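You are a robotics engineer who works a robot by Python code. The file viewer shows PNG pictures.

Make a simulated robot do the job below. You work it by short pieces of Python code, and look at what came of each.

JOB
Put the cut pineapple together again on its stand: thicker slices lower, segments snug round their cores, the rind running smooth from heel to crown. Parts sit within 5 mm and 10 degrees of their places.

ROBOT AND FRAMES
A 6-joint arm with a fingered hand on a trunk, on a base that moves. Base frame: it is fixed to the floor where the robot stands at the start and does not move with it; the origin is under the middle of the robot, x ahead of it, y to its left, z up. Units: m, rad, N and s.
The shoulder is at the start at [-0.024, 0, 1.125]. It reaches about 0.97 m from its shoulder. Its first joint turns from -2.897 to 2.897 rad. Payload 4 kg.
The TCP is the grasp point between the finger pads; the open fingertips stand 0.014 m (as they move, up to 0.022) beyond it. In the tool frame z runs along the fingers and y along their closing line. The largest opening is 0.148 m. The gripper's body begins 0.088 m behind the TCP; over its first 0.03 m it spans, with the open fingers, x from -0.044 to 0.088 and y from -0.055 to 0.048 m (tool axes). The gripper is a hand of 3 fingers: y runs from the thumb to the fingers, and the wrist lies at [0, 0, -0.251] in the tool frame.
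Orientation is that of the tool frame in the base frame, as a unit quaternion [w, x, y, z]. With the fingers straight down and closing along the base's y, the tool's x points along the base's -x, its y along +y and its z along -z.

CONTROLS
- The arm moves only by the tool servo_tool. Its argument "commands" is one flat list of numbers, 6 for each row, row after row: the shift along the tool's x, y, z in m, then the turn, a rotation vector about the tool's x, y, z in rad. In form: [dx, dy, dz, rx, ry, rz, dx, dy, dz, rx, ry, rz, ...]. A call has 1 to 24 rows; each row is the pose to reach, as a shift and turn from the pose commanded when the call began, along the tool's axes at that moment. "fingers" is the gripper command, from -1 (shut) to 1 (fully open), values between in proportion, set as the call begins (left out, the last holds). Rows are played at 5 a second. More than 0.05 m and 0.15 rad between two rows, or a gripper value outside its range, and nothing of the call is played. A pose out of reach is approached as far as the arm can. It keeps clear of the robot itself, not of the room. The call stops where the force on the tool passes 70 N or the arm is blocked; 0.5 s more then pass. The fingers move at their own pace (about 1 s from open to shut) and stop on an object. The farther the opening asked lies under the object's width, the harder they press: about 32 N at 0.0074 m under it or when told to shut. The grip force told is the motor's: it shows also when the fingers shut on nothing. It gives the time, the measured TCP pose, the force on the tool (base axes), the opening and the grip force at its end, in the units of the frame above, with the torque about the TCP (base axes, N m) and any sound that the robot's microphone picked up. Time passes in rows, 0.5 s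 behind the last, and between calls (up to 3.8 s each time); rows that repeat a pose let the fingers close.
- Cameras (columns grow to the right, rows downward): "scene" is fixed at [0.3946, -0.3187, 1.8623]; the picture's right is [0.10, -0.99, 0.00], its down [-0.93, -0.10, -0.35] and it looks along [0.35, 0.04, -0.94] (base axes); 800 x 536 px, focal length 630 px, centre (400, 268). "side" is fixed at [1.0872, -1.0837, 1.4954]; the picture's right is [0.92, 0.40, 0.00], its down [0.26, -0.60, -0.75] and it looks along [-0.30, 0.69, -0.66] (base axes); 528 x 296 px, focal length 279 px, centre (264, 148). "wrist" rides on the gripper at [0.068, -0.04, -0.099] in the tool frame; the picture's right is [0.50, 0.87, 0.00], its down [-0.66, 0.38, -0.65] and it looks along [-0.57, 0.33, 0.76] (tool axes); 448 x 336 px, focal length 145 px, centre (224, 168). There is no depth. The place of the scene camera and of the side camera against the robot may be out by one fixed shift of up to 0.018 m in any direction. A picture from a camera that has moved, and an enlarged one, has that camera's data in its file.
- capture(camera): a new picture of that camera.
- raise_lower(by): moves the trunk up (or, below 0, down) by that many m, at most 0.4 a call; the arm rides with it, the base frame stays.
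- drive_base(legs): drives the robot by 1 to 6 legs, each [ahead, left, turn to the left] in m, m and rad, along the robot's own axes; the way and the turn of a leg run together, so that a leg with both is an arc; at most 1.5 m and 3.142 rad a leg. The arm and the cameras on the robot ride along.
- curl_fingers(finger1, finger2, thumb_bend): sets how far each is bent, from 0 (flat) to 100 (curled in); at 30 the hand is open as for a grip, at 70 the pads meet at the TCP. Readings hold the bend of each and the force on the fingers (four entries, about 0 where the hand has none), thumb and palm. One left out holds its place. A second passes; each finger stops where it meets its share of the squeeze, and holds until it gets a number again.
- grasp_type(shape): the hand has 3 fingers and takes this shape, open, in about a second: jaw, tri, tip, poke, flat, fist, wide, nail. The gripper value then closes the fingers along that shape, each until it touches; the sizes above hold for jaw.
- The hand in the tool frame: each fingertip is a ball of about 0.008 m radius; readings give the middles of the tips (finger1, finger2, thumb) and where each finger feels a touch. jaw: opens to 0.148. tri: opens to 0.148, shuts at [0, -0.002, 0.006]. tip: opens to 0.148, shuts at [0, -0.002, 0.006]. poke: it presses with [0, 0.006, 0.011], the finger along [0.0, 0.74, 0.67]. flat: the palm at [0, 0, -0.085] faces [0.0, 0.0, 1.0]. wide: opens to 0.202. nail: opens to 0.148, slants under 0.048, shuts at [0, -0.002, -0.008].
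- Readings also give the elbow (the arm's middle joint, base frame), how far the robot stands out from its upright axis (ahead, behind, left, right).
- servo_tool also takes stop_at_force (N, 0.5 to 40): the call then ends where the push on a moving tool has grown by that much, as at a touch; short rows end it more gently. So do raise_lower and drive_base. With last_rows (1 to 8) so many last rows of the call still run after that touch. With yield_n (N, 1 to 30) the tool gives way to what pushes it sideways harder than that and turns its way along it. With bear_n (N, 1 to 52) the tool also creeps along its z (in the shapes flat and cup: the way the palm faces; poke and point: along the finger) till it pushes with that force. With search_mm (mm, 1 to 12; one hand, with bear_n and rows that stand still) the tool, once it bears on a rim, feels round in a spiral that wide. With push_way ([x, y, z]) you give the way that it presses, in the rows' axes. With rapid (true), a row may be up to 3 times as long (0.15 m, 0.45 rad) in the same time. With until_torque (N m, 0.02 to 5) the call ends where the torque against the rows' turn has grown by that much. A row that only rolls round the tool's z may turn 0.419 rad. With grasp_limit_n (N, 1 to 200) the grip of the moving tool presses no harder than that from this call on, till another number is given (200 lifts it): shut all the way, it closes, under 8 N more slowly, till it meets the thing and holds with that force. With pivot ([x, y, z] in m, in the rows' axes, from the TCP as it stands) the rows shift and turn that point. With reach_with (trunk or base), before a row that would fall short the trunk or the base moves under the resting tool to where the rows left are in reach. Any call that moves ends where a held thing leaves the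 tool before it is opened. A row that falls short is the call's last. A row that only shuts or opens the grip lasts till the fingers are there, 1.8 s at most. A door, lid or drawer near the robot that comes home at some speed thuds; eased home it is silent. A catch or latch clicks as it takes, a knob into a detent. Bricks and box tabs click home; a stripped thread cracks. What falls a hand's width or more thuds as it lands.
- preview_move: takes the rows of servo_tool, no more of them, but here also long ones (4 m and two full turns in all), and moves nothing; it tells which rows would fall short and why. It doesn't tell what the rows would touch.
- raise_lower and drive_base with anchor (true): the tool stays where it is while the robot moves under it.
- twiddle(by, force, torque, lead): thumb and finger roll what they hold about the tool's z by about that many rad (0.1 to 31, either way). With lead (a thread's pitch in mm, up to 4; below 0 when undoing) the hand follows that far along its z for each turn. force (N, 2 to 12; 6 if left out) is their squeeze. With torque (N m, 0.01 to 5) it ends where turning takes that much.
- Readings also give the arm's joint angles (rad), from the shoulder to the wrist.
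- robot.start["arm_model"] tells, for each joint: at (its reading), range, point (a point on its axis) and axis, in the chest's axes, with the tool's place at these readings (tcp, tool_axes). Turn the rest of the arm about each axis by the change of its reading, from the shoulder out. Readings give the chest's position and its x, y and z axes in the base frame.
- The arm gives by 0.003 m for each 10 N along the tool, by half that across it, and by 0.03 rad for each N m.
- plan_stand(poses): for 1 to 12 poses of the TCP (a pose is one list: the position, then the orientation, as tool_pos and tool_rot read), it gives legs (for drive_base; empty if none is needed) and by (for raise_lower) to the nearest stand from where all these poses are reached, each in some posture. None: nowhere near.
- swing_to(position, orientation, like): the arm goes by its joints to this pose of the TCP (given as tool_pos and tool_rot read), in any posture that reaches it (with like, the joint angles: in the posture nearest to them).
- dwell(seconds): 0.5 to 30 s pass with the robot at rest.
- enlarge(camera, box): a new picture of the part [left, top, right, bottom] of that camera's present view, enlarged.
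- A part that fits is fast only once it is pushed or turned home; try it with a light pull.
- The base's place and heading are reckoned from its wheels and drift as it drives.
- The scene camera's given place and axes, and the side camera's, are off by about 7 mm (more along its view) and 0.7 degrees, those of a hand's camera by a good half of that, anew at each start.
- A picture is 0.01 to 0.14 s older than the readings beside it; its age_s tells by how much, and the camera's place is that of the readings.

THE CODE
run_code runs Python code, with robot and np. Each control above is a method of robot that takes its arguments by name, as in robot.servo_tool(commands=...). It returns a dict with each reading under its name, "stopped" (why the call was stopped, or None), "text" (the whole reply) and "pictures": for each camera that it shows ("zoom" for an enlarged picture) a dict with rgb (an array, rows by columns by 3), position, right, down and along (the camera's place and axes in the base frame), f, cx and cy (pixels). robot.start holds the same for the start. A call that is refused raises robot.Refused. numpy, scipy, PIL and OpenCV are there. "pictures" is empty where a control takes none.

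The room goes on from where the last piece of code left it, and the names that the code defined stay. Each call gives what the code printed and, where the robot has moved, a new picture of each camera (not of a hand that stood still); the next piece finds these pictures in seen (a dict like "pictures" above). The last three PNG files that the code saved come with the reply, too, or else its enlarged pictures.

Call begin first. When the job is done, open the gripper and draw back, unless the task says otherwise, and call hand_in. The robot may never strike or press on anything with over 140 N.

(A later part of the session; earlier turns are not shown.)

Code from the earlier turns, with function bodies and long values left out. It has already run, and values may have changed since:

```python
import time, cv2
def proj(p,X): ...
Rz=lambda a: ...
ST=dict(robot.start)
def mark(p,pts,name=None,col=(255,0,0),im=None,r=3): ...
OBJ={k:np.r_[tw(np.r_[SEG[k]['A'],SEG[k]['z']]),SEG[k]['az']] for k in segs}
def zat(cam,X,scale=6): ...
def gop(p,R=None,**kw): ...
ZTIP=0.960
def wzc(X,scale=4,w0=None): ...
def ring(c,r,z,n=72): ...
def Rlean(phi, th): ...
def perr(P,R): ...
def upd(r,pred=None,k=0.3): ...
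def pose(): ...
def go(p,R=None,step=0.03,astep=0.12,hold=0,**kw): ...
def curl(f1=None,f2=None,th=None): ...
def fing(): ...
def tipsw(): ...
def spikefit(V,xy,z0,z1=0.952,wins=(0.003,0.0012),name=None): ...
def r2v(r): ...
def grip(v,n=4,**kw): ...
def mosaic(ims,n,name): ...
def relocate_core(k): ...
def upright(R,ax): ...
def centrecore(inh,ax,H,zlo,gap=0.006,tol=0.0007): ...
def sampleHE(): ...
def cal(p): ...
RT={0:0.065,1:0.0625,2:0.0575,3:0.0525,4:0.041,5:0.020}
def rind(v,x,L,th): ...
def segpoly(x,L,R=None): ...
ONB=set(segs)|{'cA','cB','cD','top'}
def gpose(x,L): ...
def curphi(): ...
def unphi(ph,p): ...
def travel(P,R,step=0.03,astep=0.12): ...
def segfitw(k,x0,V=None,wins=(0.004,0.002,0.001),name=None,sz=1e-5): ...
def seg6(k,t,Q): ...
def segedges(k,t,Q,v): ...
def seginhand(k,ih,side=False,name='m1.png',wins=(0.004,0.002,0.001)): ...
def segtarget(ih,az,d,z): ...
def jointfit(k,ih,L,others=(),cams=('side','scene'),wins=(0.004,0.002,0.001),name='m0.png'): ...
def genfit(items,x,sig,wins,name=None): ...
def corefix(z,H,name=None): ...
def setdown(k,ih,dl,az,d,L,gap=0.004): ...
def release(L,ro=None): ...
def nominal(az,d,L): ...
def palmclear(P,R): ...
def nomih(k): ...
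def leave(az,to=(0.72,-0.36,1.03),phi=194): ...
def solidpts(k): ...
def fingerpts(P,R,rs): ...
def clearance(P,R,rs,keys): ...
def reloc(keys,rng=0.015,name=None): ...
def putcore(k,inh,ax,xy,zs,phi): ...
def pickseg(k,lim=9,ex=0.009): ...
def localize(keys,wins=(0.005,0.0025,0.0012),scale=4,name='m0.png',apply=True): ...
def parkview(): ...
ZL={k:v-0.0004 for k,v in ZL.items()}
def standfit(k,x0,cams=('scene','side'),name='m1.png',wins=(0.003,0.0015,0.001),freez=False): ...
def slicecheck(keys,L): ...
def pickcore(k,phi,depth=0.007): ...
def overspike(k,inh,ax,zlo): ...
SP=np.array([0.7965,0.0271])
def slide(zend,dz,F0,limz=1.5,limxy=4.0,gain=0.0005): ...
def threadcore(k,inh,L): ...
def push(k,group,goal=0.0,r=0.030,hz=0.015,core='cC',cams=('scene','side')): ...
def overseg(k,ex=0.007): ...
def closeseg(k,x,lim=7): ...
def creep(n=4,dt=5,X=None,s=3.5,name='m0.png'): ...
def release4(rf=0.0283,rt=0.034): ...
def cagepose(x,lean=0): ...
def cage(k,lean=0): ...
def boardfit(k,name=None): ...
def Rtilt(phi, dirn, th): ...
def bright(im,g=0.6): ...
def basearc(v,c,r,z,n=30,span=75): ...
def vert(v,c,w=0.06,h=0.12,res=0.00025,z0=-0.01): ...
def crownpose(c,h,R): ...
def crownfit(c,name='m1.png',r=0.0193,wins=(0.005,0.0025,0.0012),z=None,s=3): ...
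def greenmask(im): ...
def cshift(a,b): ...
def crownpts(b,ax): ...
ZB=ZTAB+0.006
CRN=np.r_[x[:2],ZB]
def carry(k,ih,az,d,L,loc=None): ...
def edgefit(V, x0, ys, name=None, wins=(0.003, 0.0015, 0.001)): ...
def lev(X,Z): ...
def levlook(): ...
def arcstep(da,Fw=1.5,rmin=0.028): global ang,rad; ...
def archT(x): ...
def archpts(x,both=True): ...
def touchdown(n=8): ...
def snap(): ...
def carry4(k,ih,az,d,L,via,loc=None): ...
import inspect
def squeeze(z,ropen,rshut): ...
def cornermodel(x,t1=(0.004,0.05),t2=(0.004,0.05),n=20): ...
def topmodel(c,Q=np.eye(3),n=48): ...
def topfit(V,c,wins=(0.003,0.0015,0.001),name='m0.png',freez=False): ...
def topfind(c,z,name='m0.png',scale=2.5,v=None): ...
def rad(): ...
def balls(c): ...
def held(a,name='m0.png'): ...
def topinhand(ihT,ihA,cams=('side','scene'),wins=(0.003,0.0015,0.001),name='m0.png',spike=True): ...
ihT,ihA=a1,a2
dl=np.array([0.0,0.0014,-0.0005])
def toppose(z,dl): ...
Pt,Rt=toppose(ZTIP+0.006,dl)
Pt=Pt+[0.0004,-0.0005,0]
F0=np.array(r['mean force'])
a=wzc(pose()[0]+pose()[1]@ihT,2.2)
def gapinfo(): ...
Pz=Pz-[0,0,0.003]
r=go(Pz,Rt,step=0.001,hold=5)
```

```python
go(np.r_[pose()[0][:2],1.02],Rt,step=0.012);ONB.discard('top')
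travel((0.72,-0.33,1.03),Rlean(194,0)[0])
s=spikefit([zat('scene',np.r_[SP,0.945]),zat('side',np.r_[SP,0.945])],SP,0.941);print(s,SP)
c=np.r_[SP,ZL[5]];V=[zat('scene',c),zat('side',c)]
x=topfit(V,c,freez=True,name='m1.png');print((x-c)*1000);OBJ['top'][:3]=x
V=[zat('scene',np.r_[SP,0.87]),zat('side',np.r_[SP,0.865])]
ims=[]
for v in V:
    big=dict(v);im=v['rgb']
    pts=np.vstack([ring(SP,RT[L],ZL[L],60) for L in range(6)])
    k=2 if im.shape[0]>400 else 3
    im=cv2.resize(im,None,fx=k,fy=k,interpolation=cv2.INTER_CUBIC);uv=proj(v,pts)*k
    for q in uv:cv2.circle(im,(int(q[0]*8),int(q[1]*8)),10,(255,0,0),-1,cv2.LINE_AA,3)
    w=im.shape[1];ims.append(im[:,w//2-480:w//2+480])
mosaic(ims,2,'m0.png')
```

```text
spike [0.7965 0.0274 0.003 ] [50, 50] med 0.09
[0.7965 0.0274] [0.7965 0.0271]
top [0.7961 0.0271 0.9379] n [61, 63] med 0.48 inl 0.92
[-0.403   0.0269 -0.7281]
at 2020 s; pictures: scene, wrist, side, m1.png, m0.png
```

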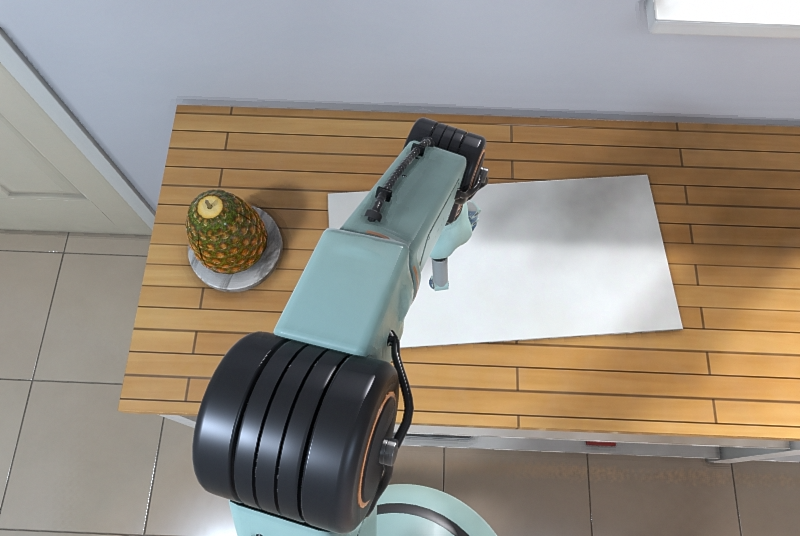

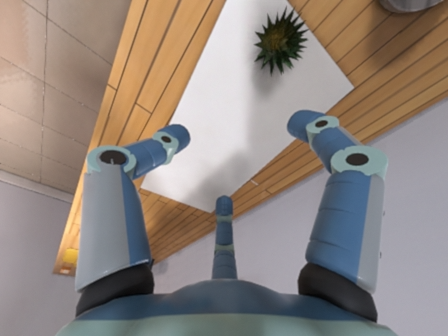

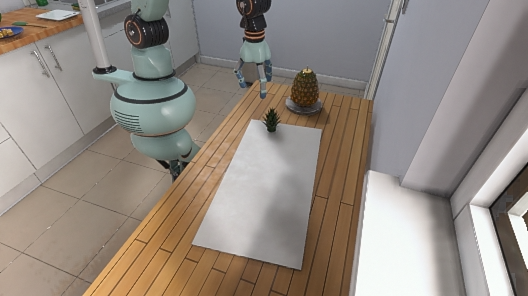

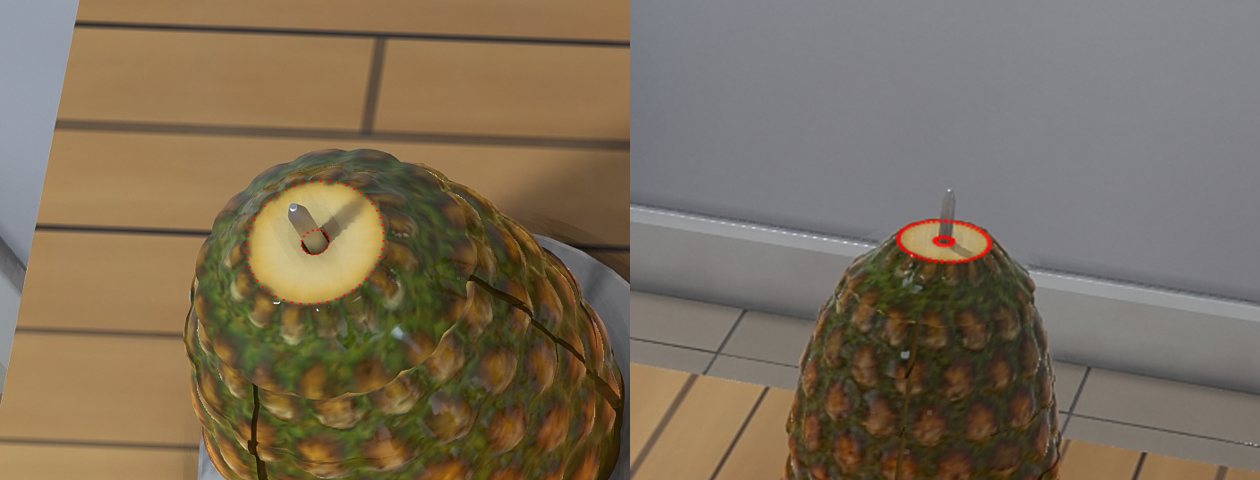

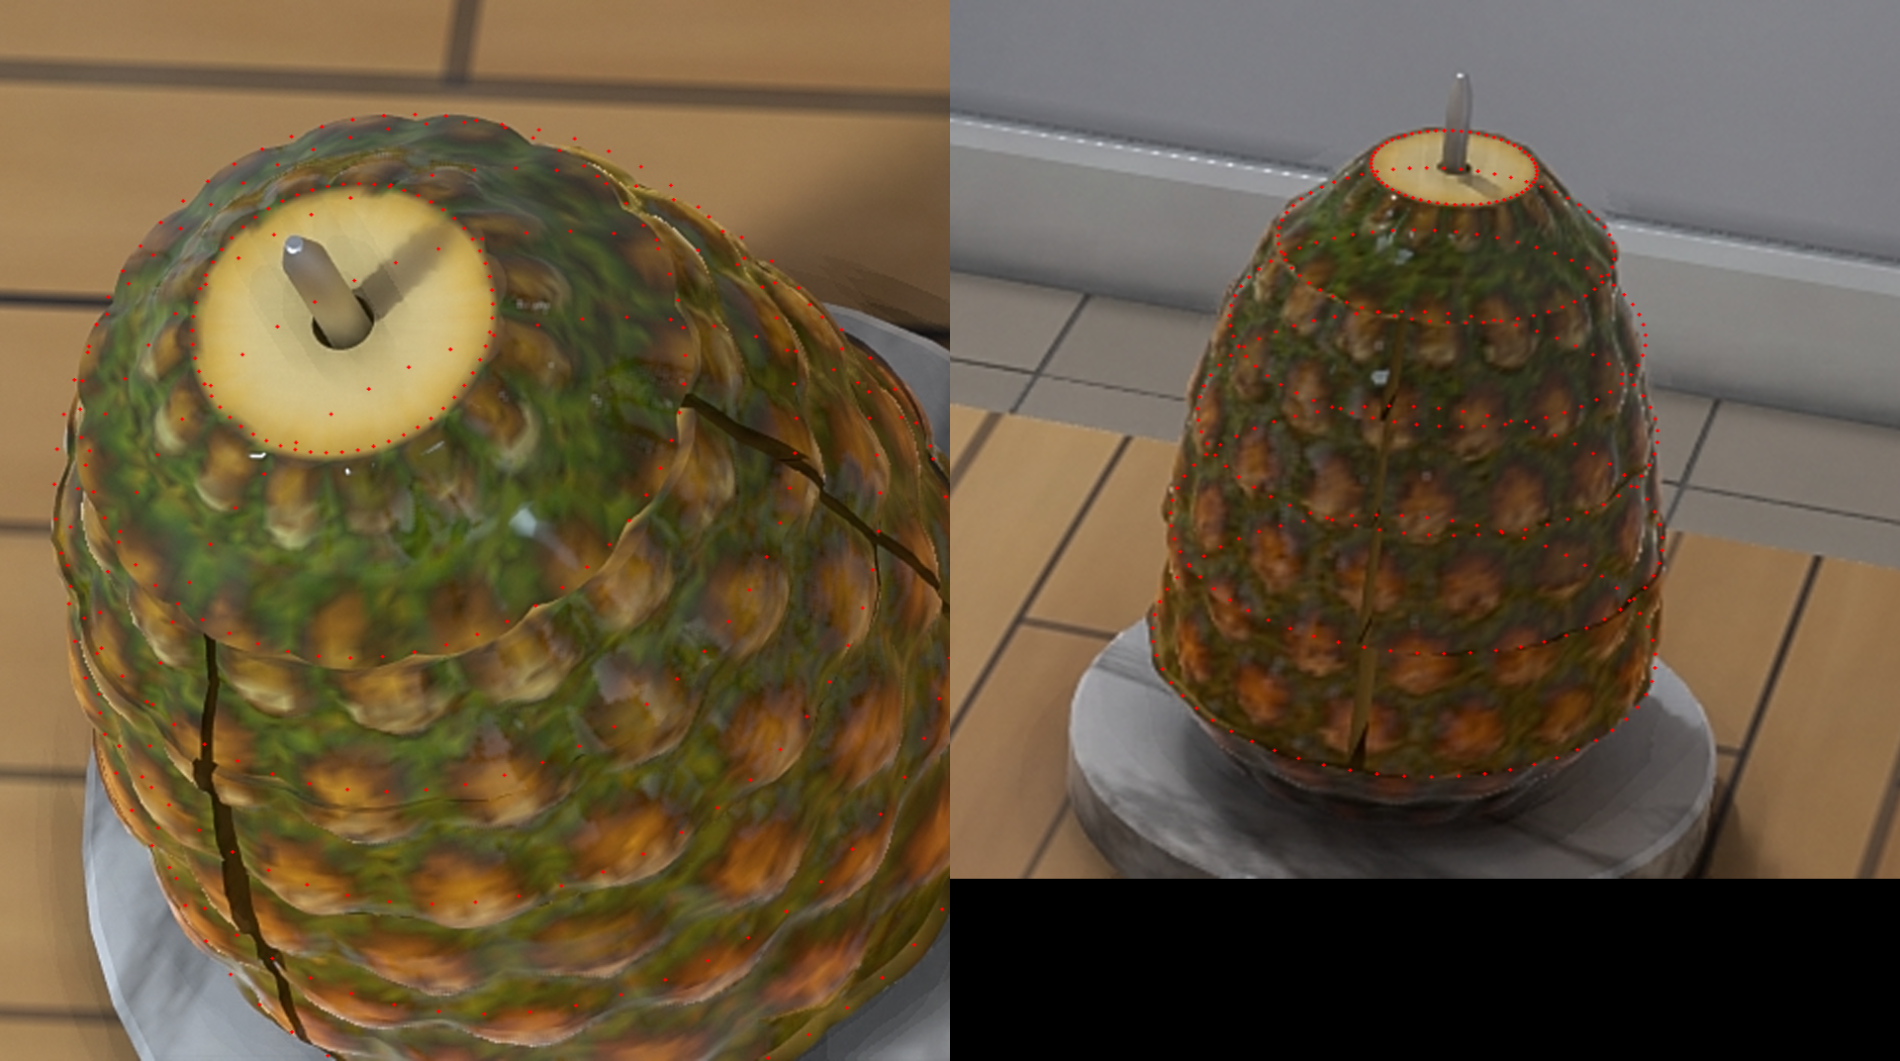

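```python
R,u=Rlean(216,0)
grip(r2v(0.071),4,grasp_limit_n=6)
travel(np.r_[SP,1.03],R)
gop(np.r_[SP,0.96],R,step=0.012)
c=np.r_[SP,ZL[5]];xw=topfit([wzc(c,2.5)],OBJ['top'][:3]);dlw=OBJ['top'][:3]-xw;print('world-hand',dlw*1000)
C3=np.r_[SP-dlw[:2],ZL[2]+0.022]
go(C3+[0,0,0.003],R,step=0.006,stop_at_force=3);assert not ST['stopped'];gop(C3,R,step=0.002)
xw=topfit([wzc(c,2.0)],xw,name='m1.png');print('world-hand',(OBJ['top'][:3]-xw)*1000,perr(C3,R))
for b in [(38,38,38),(39.5,39.5,39.5),(40.5,40.5,40.5),(41.5,41.5,41.5)]:
    print(b,end='');curl(*b)
```

```text
r [70.1 70.6 70.9] z [6.3 6.2 6.8] bend [36.0, 36.0, 37.0] ff [0.0, 0.1, 0.1, 0.1, 0.1, 0.0] gf 0.0 F [0.2, 0.1, -0.2] T [0.01, 0.0, -0.02] {}
top [0.7954 0.025  0.9379] n [60] med 0.19 inl 0.88
world-hand [ 0.696   2.1042 -0.    ]
top [0.7978 0.0251 0.9379] n [25] med 0.74 inl 0.76
world-hand [-1.7339  2.027  -0.    ] (array([ 0.1,  0. , -0.1]), array([0.  , 0.  , 0.32]))
(38, 38, 38)  r [67.3 68.  67. ] z [6.2 5.8 5.6] bend [38.0, 37.0, 38.0] ff [0.1, 0.0, 0.1, 0.0, 0.0, 0.1] gf 0.0 F [0.5, -0.1, -0.2] T [-0.02, 0.01, 0.01] {}
(39.5, 39.5, 39.5)  r [65.9 66.2 65.5] z [5.7 5.7 6. ] bend [39.0, 39.0, 39.0] ff [0.0, 0.1, 0.1, 0.1, 0.0, 0.1] gf 0.0 F [0.1, -0.6, 0.2] T [0.02, -0.03, 0.0] {}
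(40.5, 40.5, 40.5)  r [63.5 64.5 64.6] z [6.2 5.4 5.9] bend [40.0, 40.0, 39.0] ff [0.0, 0.0, 0.1, 0.0, 0.0, 0.0] gf 0.0 F [1.0, 0.6, 0.3] T [0.0, 0.0, 0.02] {}
(41.5, 41.5, 41.5)  r [61.4 62.7 59.9] z [7.2 5.9 6.3] bend [41.0, 41.0, 41.0] ff [1.3, 0.1, 0.0, 0.1, 0.8, 0.0] gf 1.0 F [-0.2, 0.3, 0.9] T [0.02, 0.01, 0.0] {'touch': [[0.0482, 0.0279, 0.0082], None, [0.0014, -0.0547, 0.0077]]}
at 2035 s; pictures: scene, wrist, side, m0.png, m1.png
```

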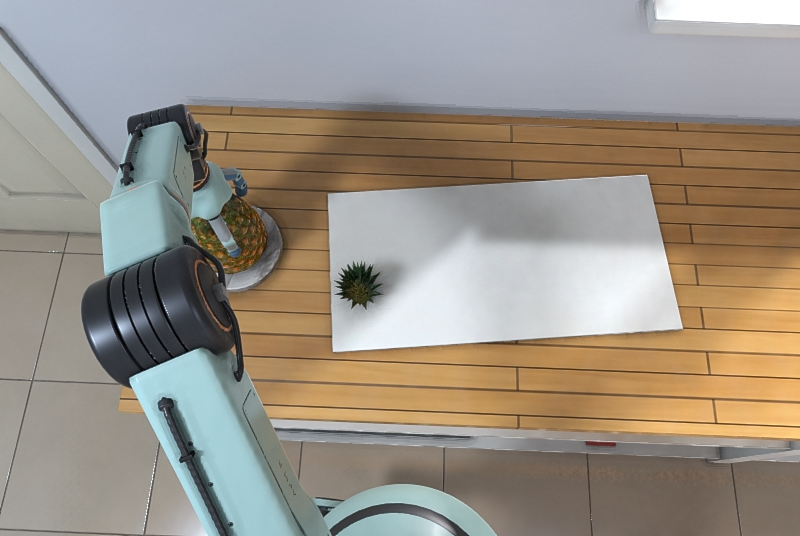

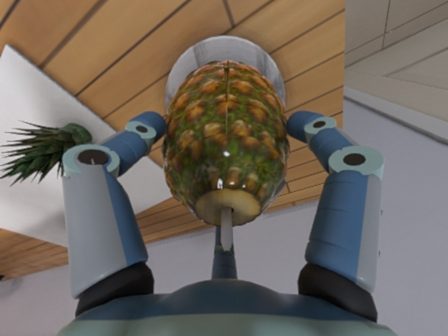

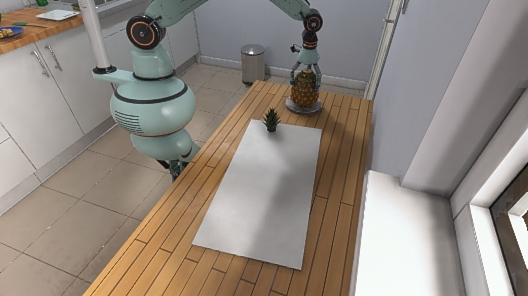

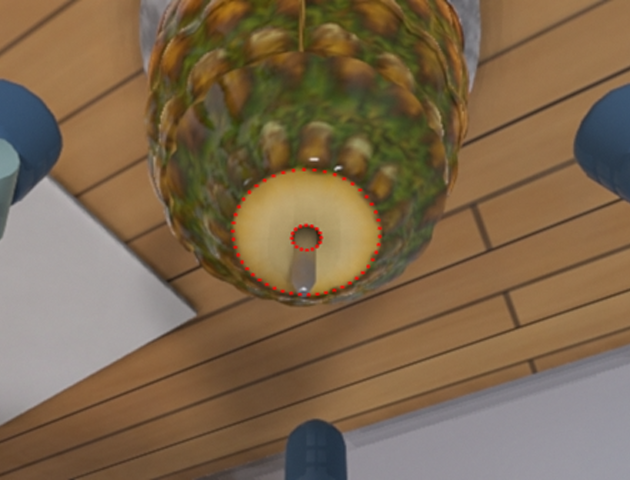

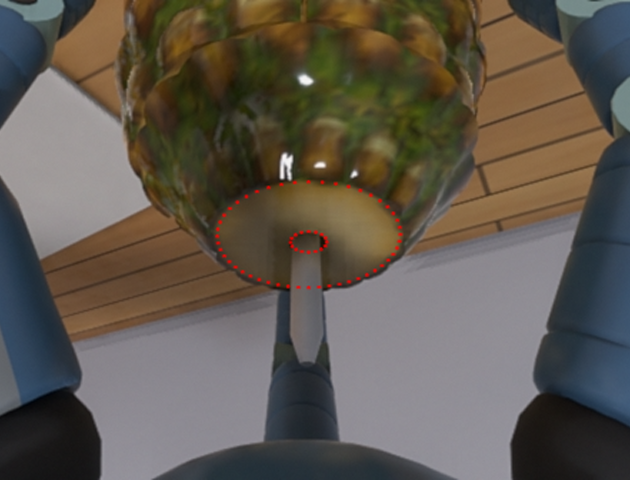

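```python
curl(36,36,36);curl(36,36,36)
go(np.r_[pose()[0][:2],1.02],R,step=0.012)
travel((0.72,-0.33,1.03),Rlean(194,0)[0])
def stackview(name='m0.png'):
    V=[zat('scene',np.r_[SP,0.87],5),zat('side',np.r_[SP,0.865])]
    ims=[]
    for v in V:
        im=v['rgb'];k=2 if im.shape[0]>400 else 3.6
        im=cv2.resize(im,None,fx=k,fy=k,interpolation=cv2.INTER_CUBIC)
        a=np.arctan2(*(v['position'][:2]-SP)[::-1])
        pts=np.array([[SP[0]+RT[L]*np.cos(a+s*t),SP[1]+RT[L]*np.sin(a+s*t),ZL[L]] for L in range(6) for s in(-1,1) for t in np.radians(np.arange(60,126,5))])
        uv=proj(v,pts)*k
        for q in uv:cv2.circle(im,(int(q[0]*8),int(q[1]*8)),12,(255,0,0),-1,cv2.LINE_AA,3)
        w=im.shape[1];ims.append(im[:,w//2-480:w//2+480])
    mosaic(ims,2,name)
stackview()
c=np.r_[SP,ZL[5]];V=[zat('scene',c),zat('side',c)]
x=topfit(V,c,freez=True,name=None);print((x-c)*1000);OBJ['top'][:3]=x
```

```text
r [70.3 69.7 71.2] z [6.  5.7 6.2] bend [36.0, 36.0, 37.0] ff [0.0, 0.1, 0.0, 0.0, 0.0, 0.0] gf 0.0 F [-0.5, 0.8, 0.4] T [0.01, 0.02, -0.01] {}
  r [70.3 69.7 71.2] z [6.  5.7 6.2] bend [36.0, 36.0, 36.0] ff [0.0, 0.1, 0.0, 0.0, 0.0, 0.0] gf 0.1 F [-0.2, 0.1, 0.6] T [0.02, 0.01, -0.02] {}
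top [0.797  0.0271 0.9379] n [60, 64] med 0.45 inl 0.94
[ 0.4666 -0.0248 -0.6508]
at 2043 s; pictures: scene, wrist, side, m0.png
```

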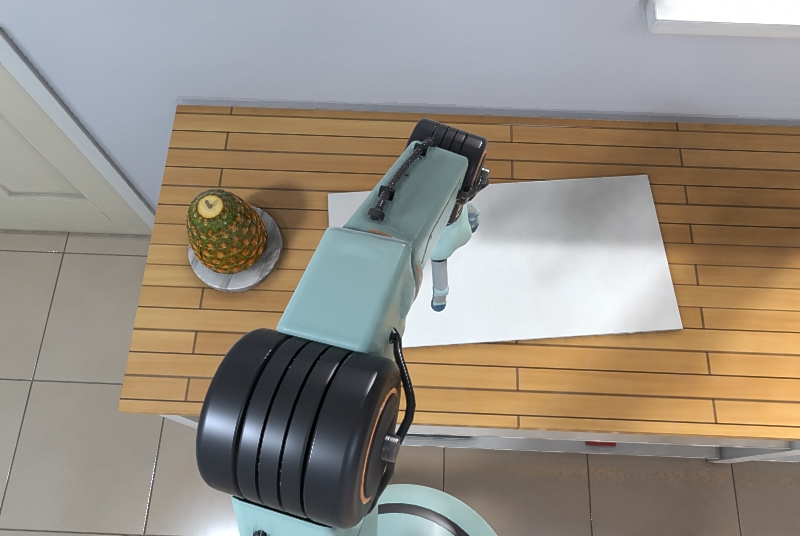

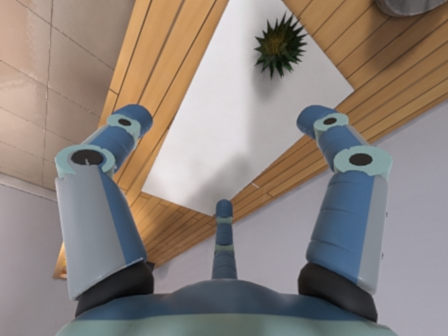

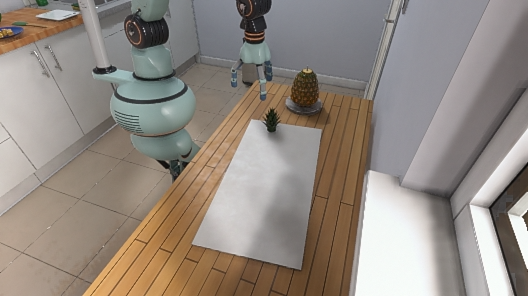

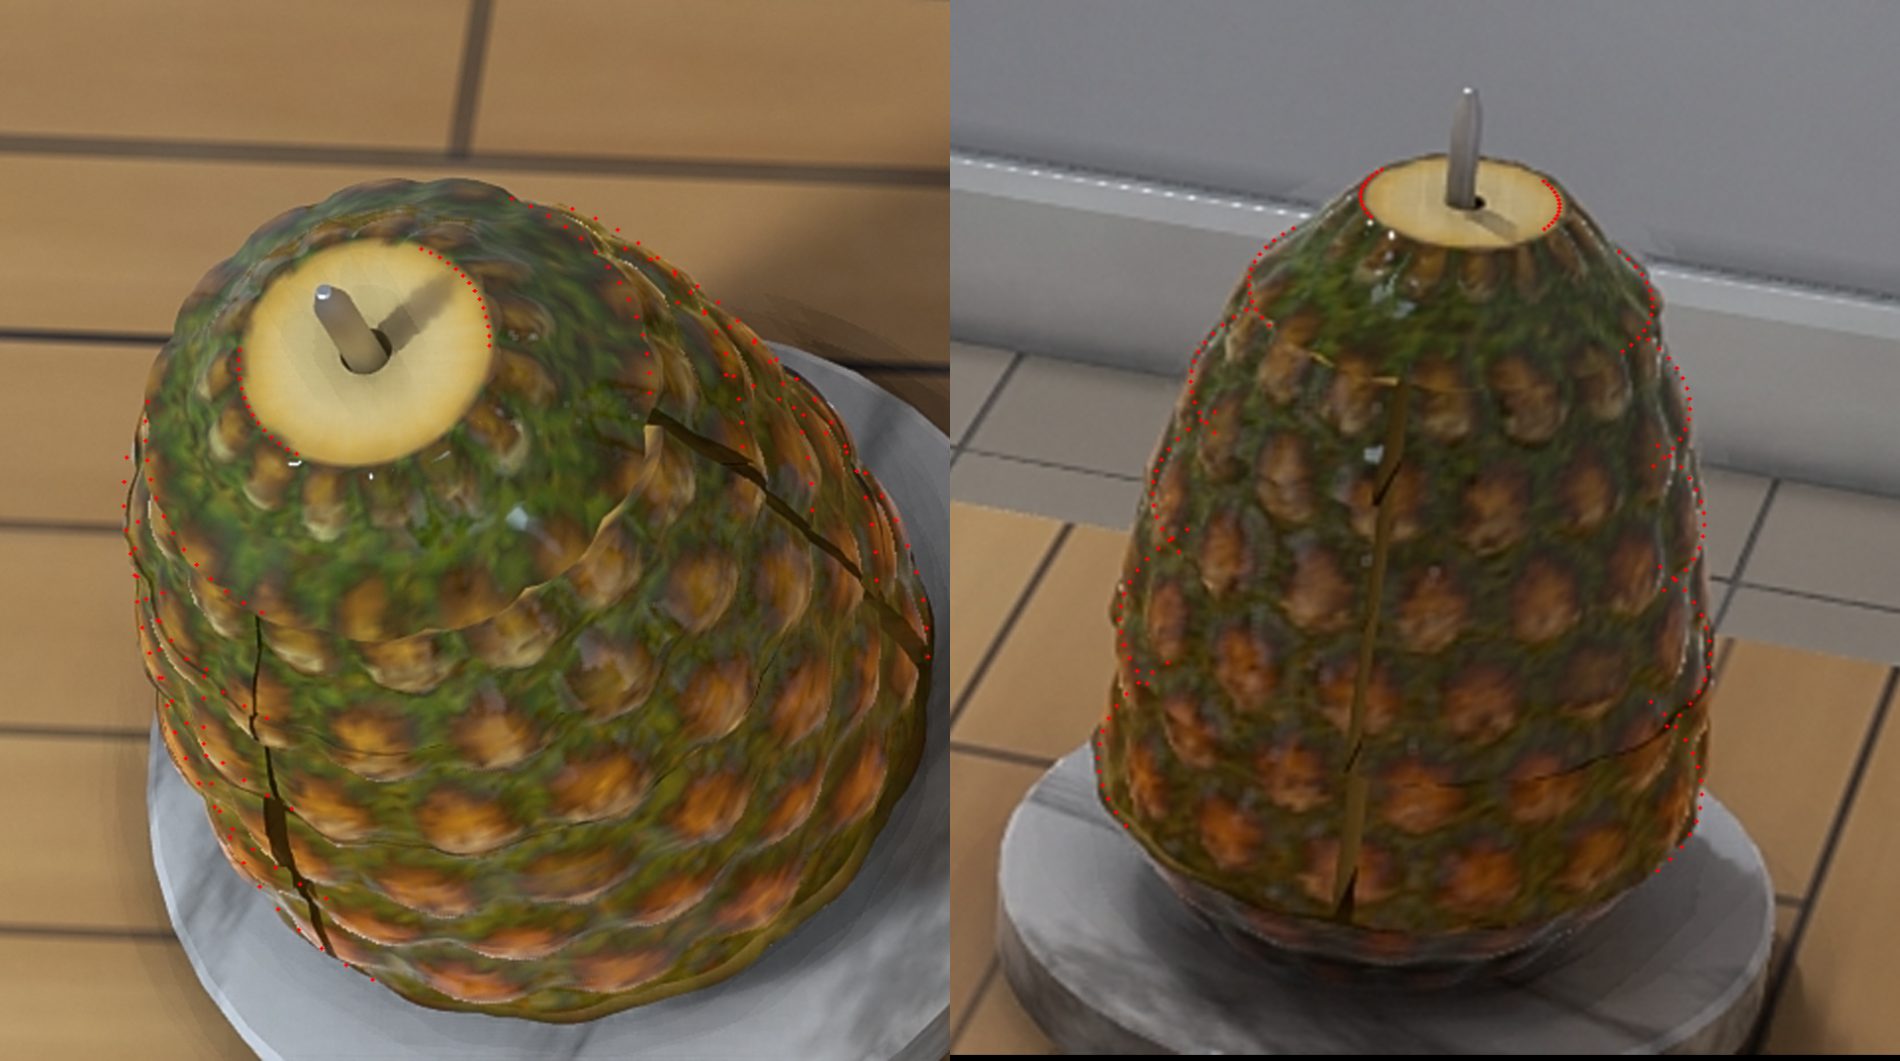

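```python
ims=[]
for ph,az in ((96,36),(156,96)):
    R,u=Rlean(ph,0);uc=Rz(az)[:,0]
    travel(np.r_[SP,1.02]+0.045*uc,R)
    gop(np.r_[SP,0.975]+0.075*uc,R,step=0.015)
    ims.append(cv2.resize(wzc(np.r_[SP,0.865],2.0)['rgb'],None,fx=2,fy=2,interpolation=cv2.INTER_CUBIC))
    go(np.r_[pose()[0][:2],1.02],R,step=0.02)
mosaic(ims,2,'m0.png')
travel((0.72,-0.33,1.03),Rlean(194,0)[0])
print(CRN)
```

```text
[ 0.7317 -0.2143  0.7672]
at 2057 s; pictures: scene, wrist, side, m0.png
```

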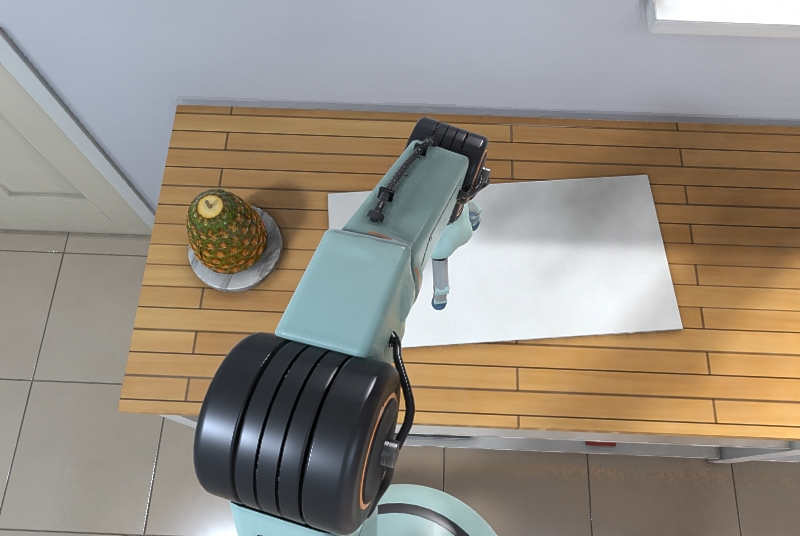

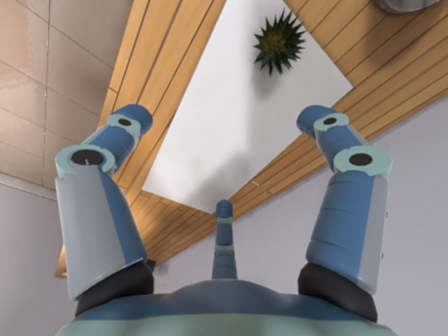

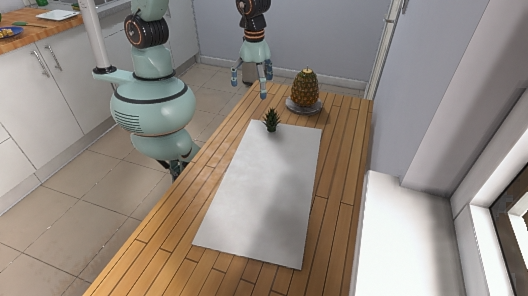

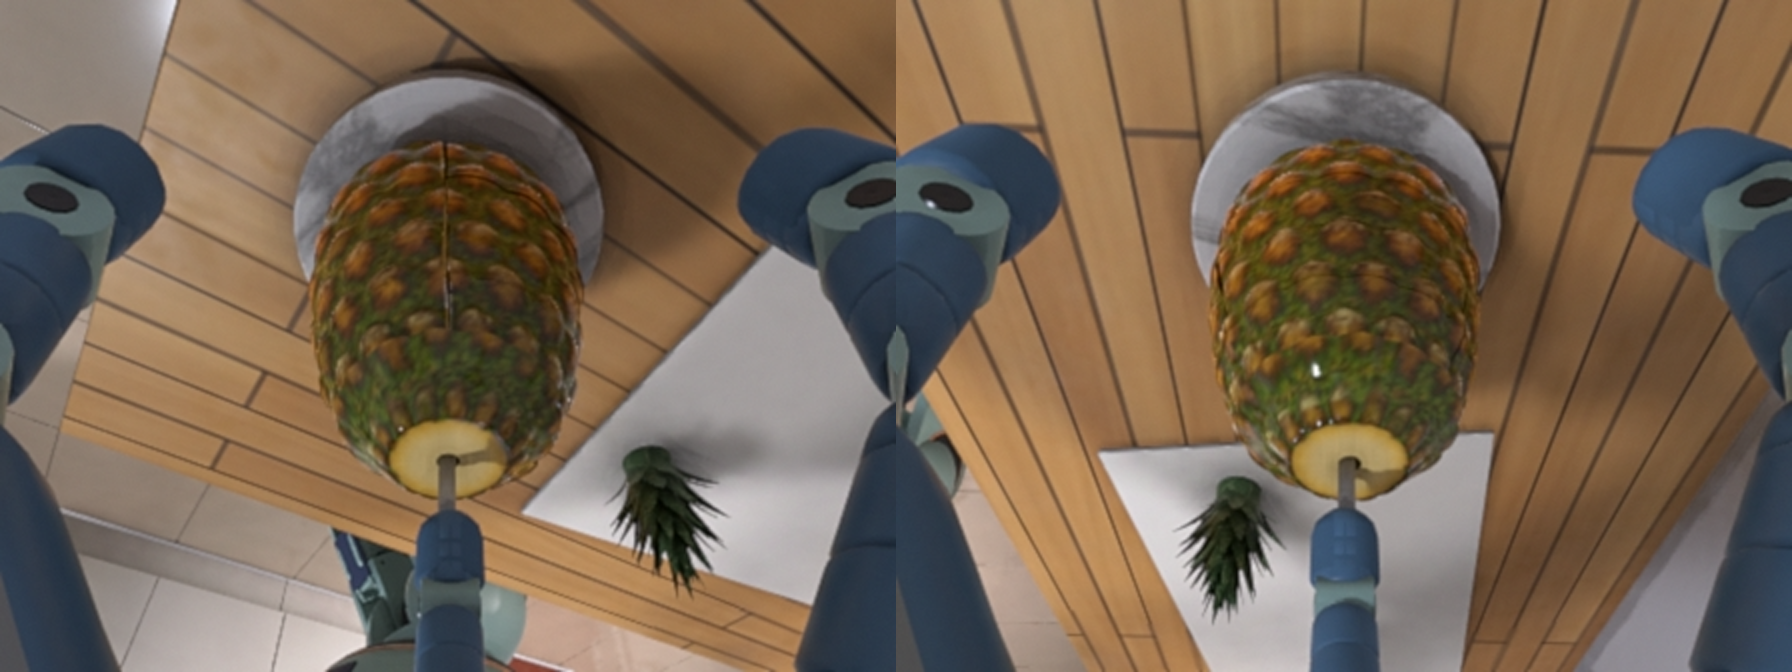

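```python
R,u=Rlean(225,0)
grip(r2v(0.062),3)
travel(np.r_[CRN[:2],0.92],R)
gop(np.r_[CRN[:2],0.90],R,step=0.01)
ref=zat('side',CRN+[0,0,0.04])
CR=crownfit(CRN,name='m1.png',r=0.0187)
go(np.r_[CR[:2],ZB+0.06],R,step=0.008,stop_at_force=2.5);assert not ST['stopped'];fing()
CR=crownfit(CR,name='m2.png',r=0.0187,wins=(0.003,0.0015,0.001))
cur=zat('side',CRN+[0,0,0.04]);print(cshift(ref['rgb'],cur['rgb']))
mosaic([mark(cur,crownpts(CR,np.array([0,0,1.])),r=0.6),zat('scene',CR)['rgb']],2,'m0.png')
```

```text
r [61.4 61.6 62.5] z [6.3 6.  6.1] bend [41.0, 41.0, 42.0] ff [0.1, 0.0, 0.0, 0.0, 0.0, 0.0] gf 0.0 F [0.1, 1.2, 0.2] T [0.05, -0.01, 0.0] {}
crown [ 0.7314 -0.2153] [-0.3 -1. ] n [24] med 1.14 inl 0.62
  r [61.4 61.6 62.5] z [6.3 6.  6.1] bend [41.0, 41.0, 42.0] ff [0.0, 0.0, 0.0, 0.0, 0.1, 0.0] gf 0.1 F [-0.3, 0.6, -0.2] T [0.01, 0.0, -0.02] {}
crown [ 0.7323 -0.2144] [0.9 0.9] n [32] med 0.22 inl 0.84
[ 0.  -0.1]
at 2064 s; pictures: scene, wrist, side, m1.png, m2.png, m0.png
```

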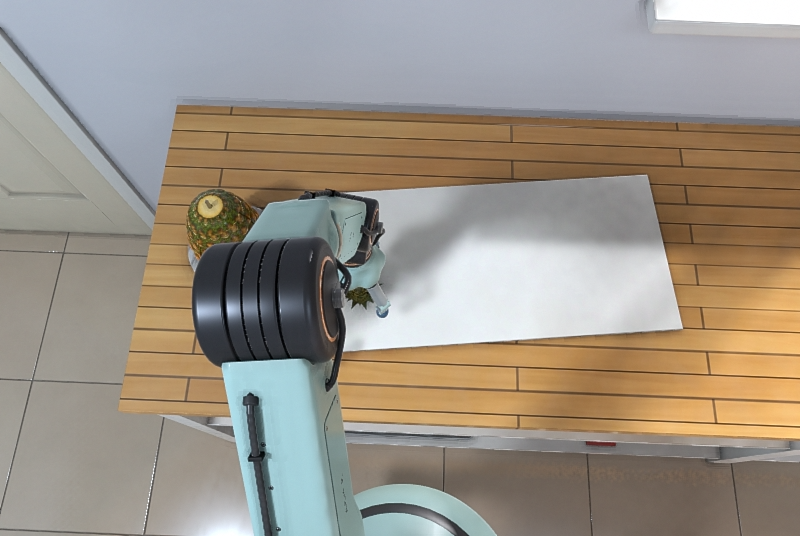

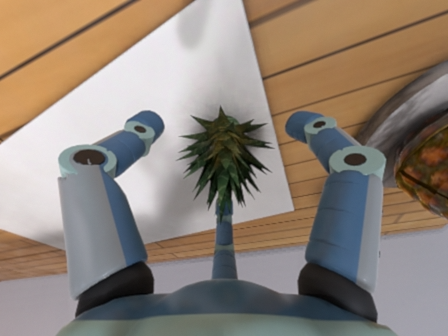

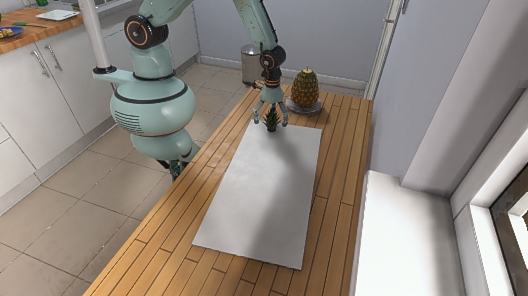

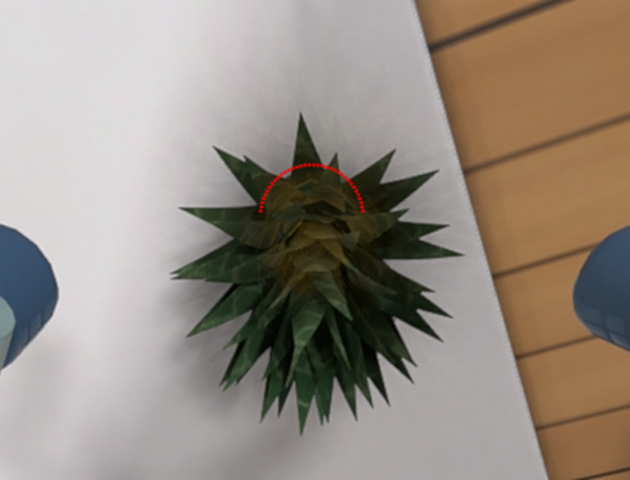

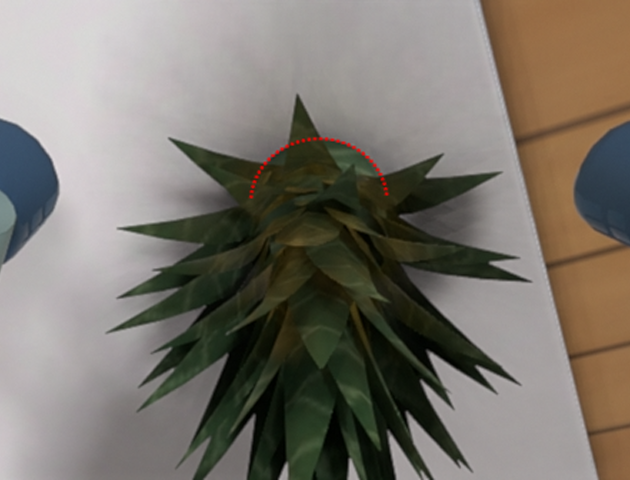

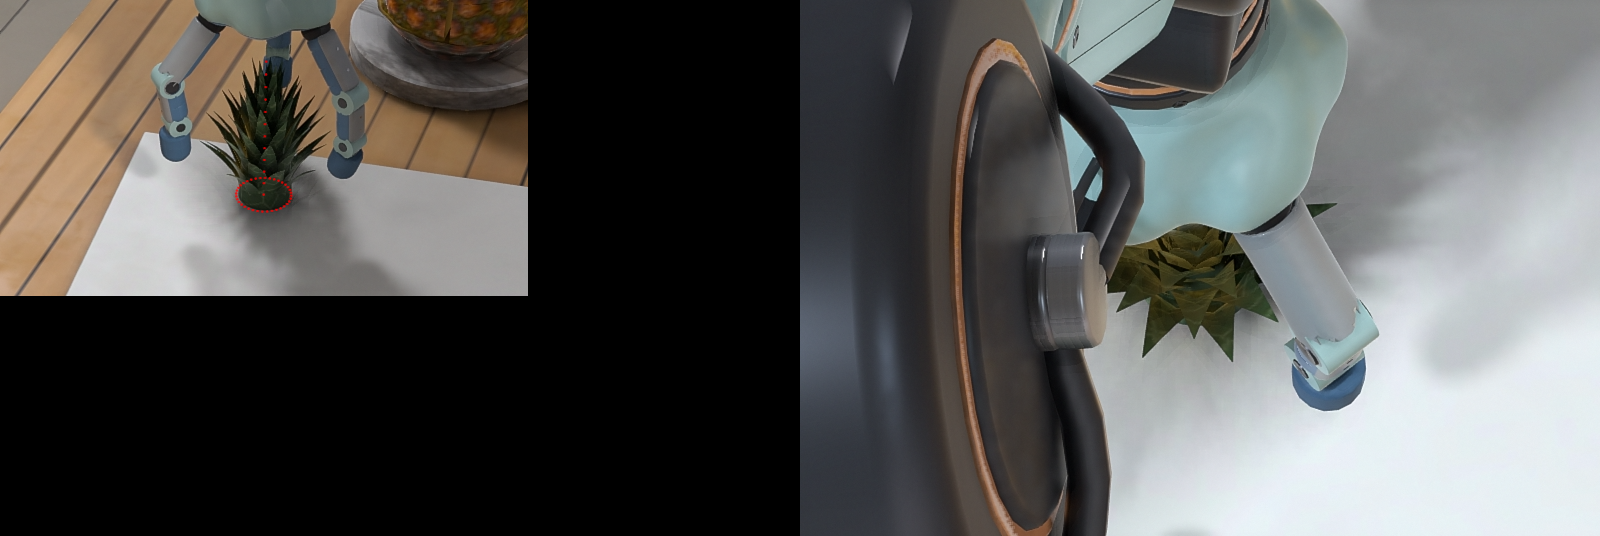

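```python
Pg=np.r_[CR[:2],ZB+0.042]
go(Pg,R,step=0.004,stop_at_force=2.5);assert not ST['stopped'];gop(Pg,R,step=0.002)
CR=crownfit(CR,name='m2.png',r=0.0187,wins=(0.002,0.001));Pg=np.r_[CR[:2],ZB+0.042];gop(Pg,R,step=0.002)
ref=zat('side',CRN+[0,0,0.04]);w0=wzc(CR+[0,0,0.04],2)
grip(r2v(0.04),4,grasp_limit_n=4)
grip(r2v(0.016),10,grasp_limit_n=4);print(ST.get('mean force'))
cur=zat('side',CRN+[0,0,0.04]);print(cshift(ref['rgb'],cur['rgb']));w1=wzc(CR+[0,0,0.04],2)
go(Pg+[0,0,0.008],R,step=0.002,hold=6);fing();print(ST.get('mean force'))
cur2=zat('side',CRN+[0,0,0.04]);print(cshift(ref['rgb'],cur2['rgb']));w2=wzc(CR+[0,0,0.048],2)
mosaic([ref['rgb'],cur['rgb'],cur2['rgb'],w0['rgb'],w1['rgb'],w2['rgb']],3,'m0.png')
```

```text
crown [ 0.7316 -0.2148] [-0.7 -0.5] n [32] med 0.16 inl 0.91
  r [38.9 40.8 40.2] z [6.1 5.7 5.4] bend [53.0, 53.0, 52.0] ff [0.0, 0.0, 0.0, 0.1, 0.0, 0.0] gf 0.1 F [-0.1, -0.9, -0.2] T [-0.03, 0.02, 0.03] {}
  r [27.2 26.2 27.3] z [4.5 6.  5.1] bend [60.0, 60.0, 59.0] ff [2.1, 2.3, 0.1, 0.1, 1.2, 0.0] gf 4.4 F [-0.7, 0.5, 0.1] T [-0.03, 0.02, 0.02] {'touch': [[0.0189, 0.0113, 0.0025], [-0.0177, 0.0116, 0.0021], [0.0003, -0.0213, 0.0025]]}
[-0.08, -0.11, 0.16]
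[ 0.6 -0.3]
  r [27.1 26.3 27.3] z [6.3 5.  5.1] bend [60.0, 60.0, 59.0] ff [2.1, 1.8, 0.0, 0.0, 1.8, 0.0] gf 4.4 F [0.1, 0.3, 0.3] T [-0.02, 0.0, 0.0] {'touch': [[0.0189, 0.0101, 0.0014], [-0.0177, 0.0109, 0.0019], [0.0005, -0.0213, 0.0023]]}
[-0.15, -0.04, -0.73]
[-2.7 -7.7]
at 2073 s; pictures: scene, wrist, side, m2.png, m0.png
```

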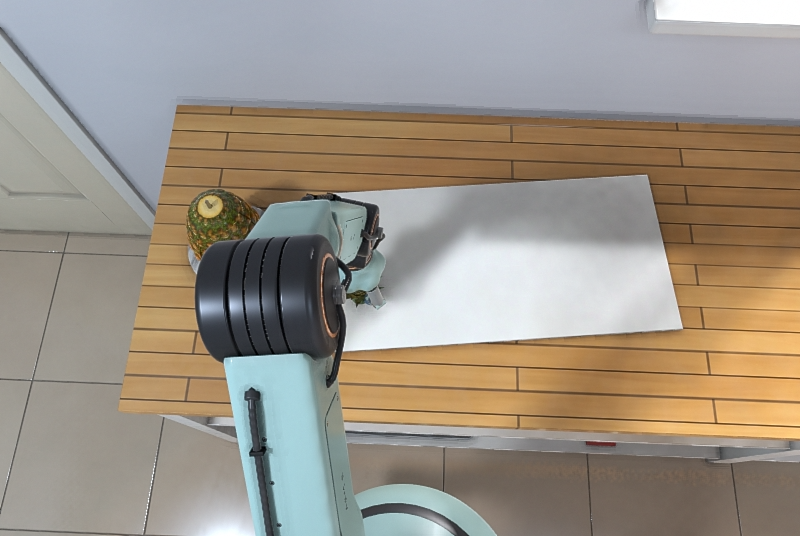

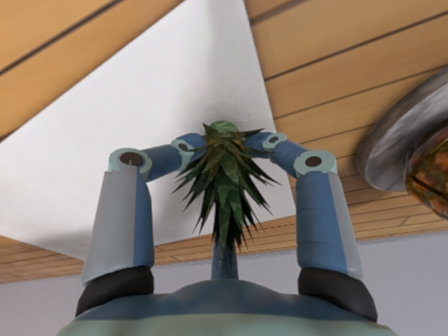

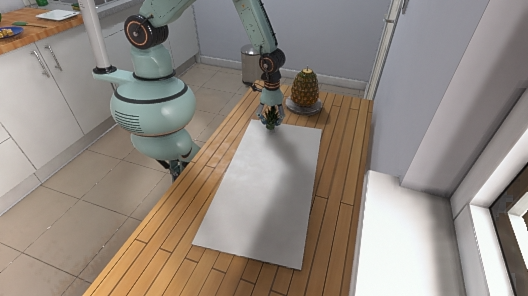

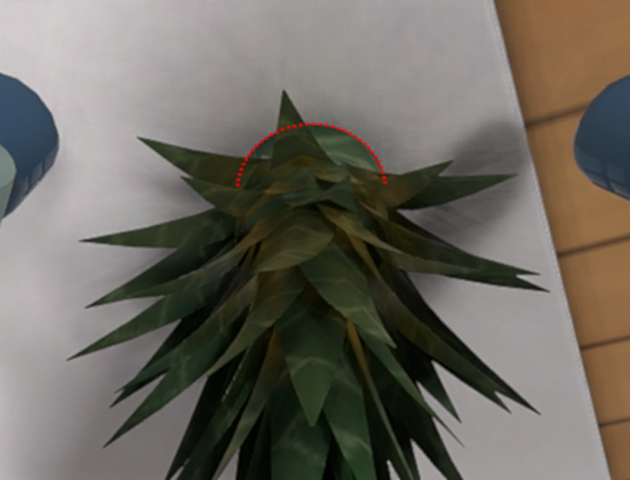

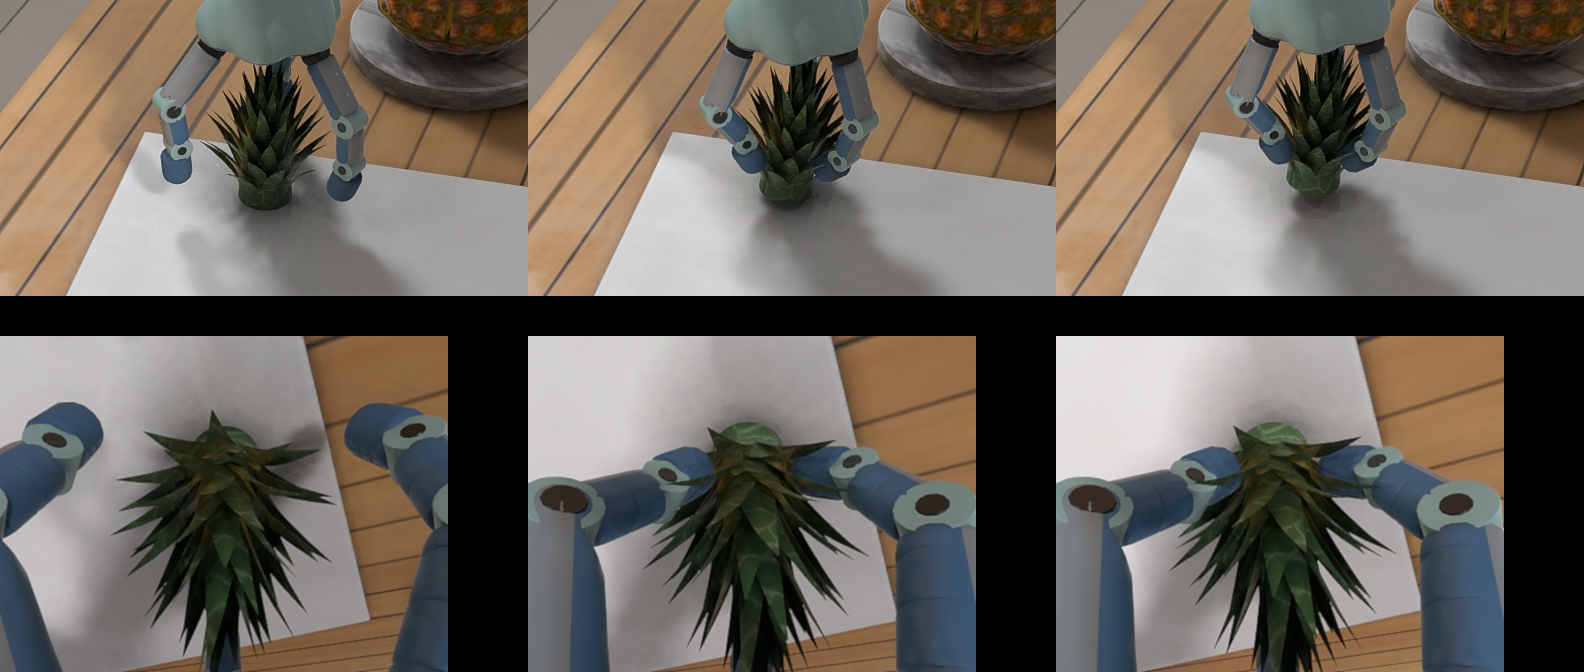

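```python
creep(2,5,X=CR+[0,0,0.048],s=2,name='m1.png')
cur3=zat('side',CRN+[0,0,0.04]);print(cshift(cur2['rgb'],cur3['rgb']))
k=4
mosaic([cv2.resize(i['rgb'][20:230,160:380],None,fx=k,fy=k,interpolation=cv2.INTER_CUBIC) for i in (ref,cur3)],2,'m0.png')
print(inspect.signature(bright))
```

```text
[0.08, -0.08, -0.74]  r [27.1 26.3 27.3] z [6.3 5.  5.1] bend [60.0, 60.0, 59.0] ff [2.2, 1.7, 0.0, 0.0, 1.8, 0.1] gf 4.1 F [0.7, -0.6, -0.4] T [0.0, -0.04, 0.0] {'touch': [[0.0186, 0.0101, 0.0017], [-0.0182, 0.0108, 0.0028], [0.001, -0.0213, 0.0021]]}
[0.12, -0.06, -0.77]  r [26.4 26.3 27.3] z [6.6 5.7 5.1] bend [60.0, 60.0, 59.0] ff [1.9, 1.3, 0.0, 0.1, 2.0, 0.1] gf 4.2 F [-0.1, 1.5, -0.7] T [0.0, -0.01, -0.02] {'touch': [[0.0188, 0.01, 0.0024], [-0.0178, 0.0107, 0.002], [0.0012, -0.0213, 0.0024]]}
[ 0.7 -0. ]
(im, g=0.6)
at 2083 s; pictures: scene, wrist, side, m1.png, m0.png
```

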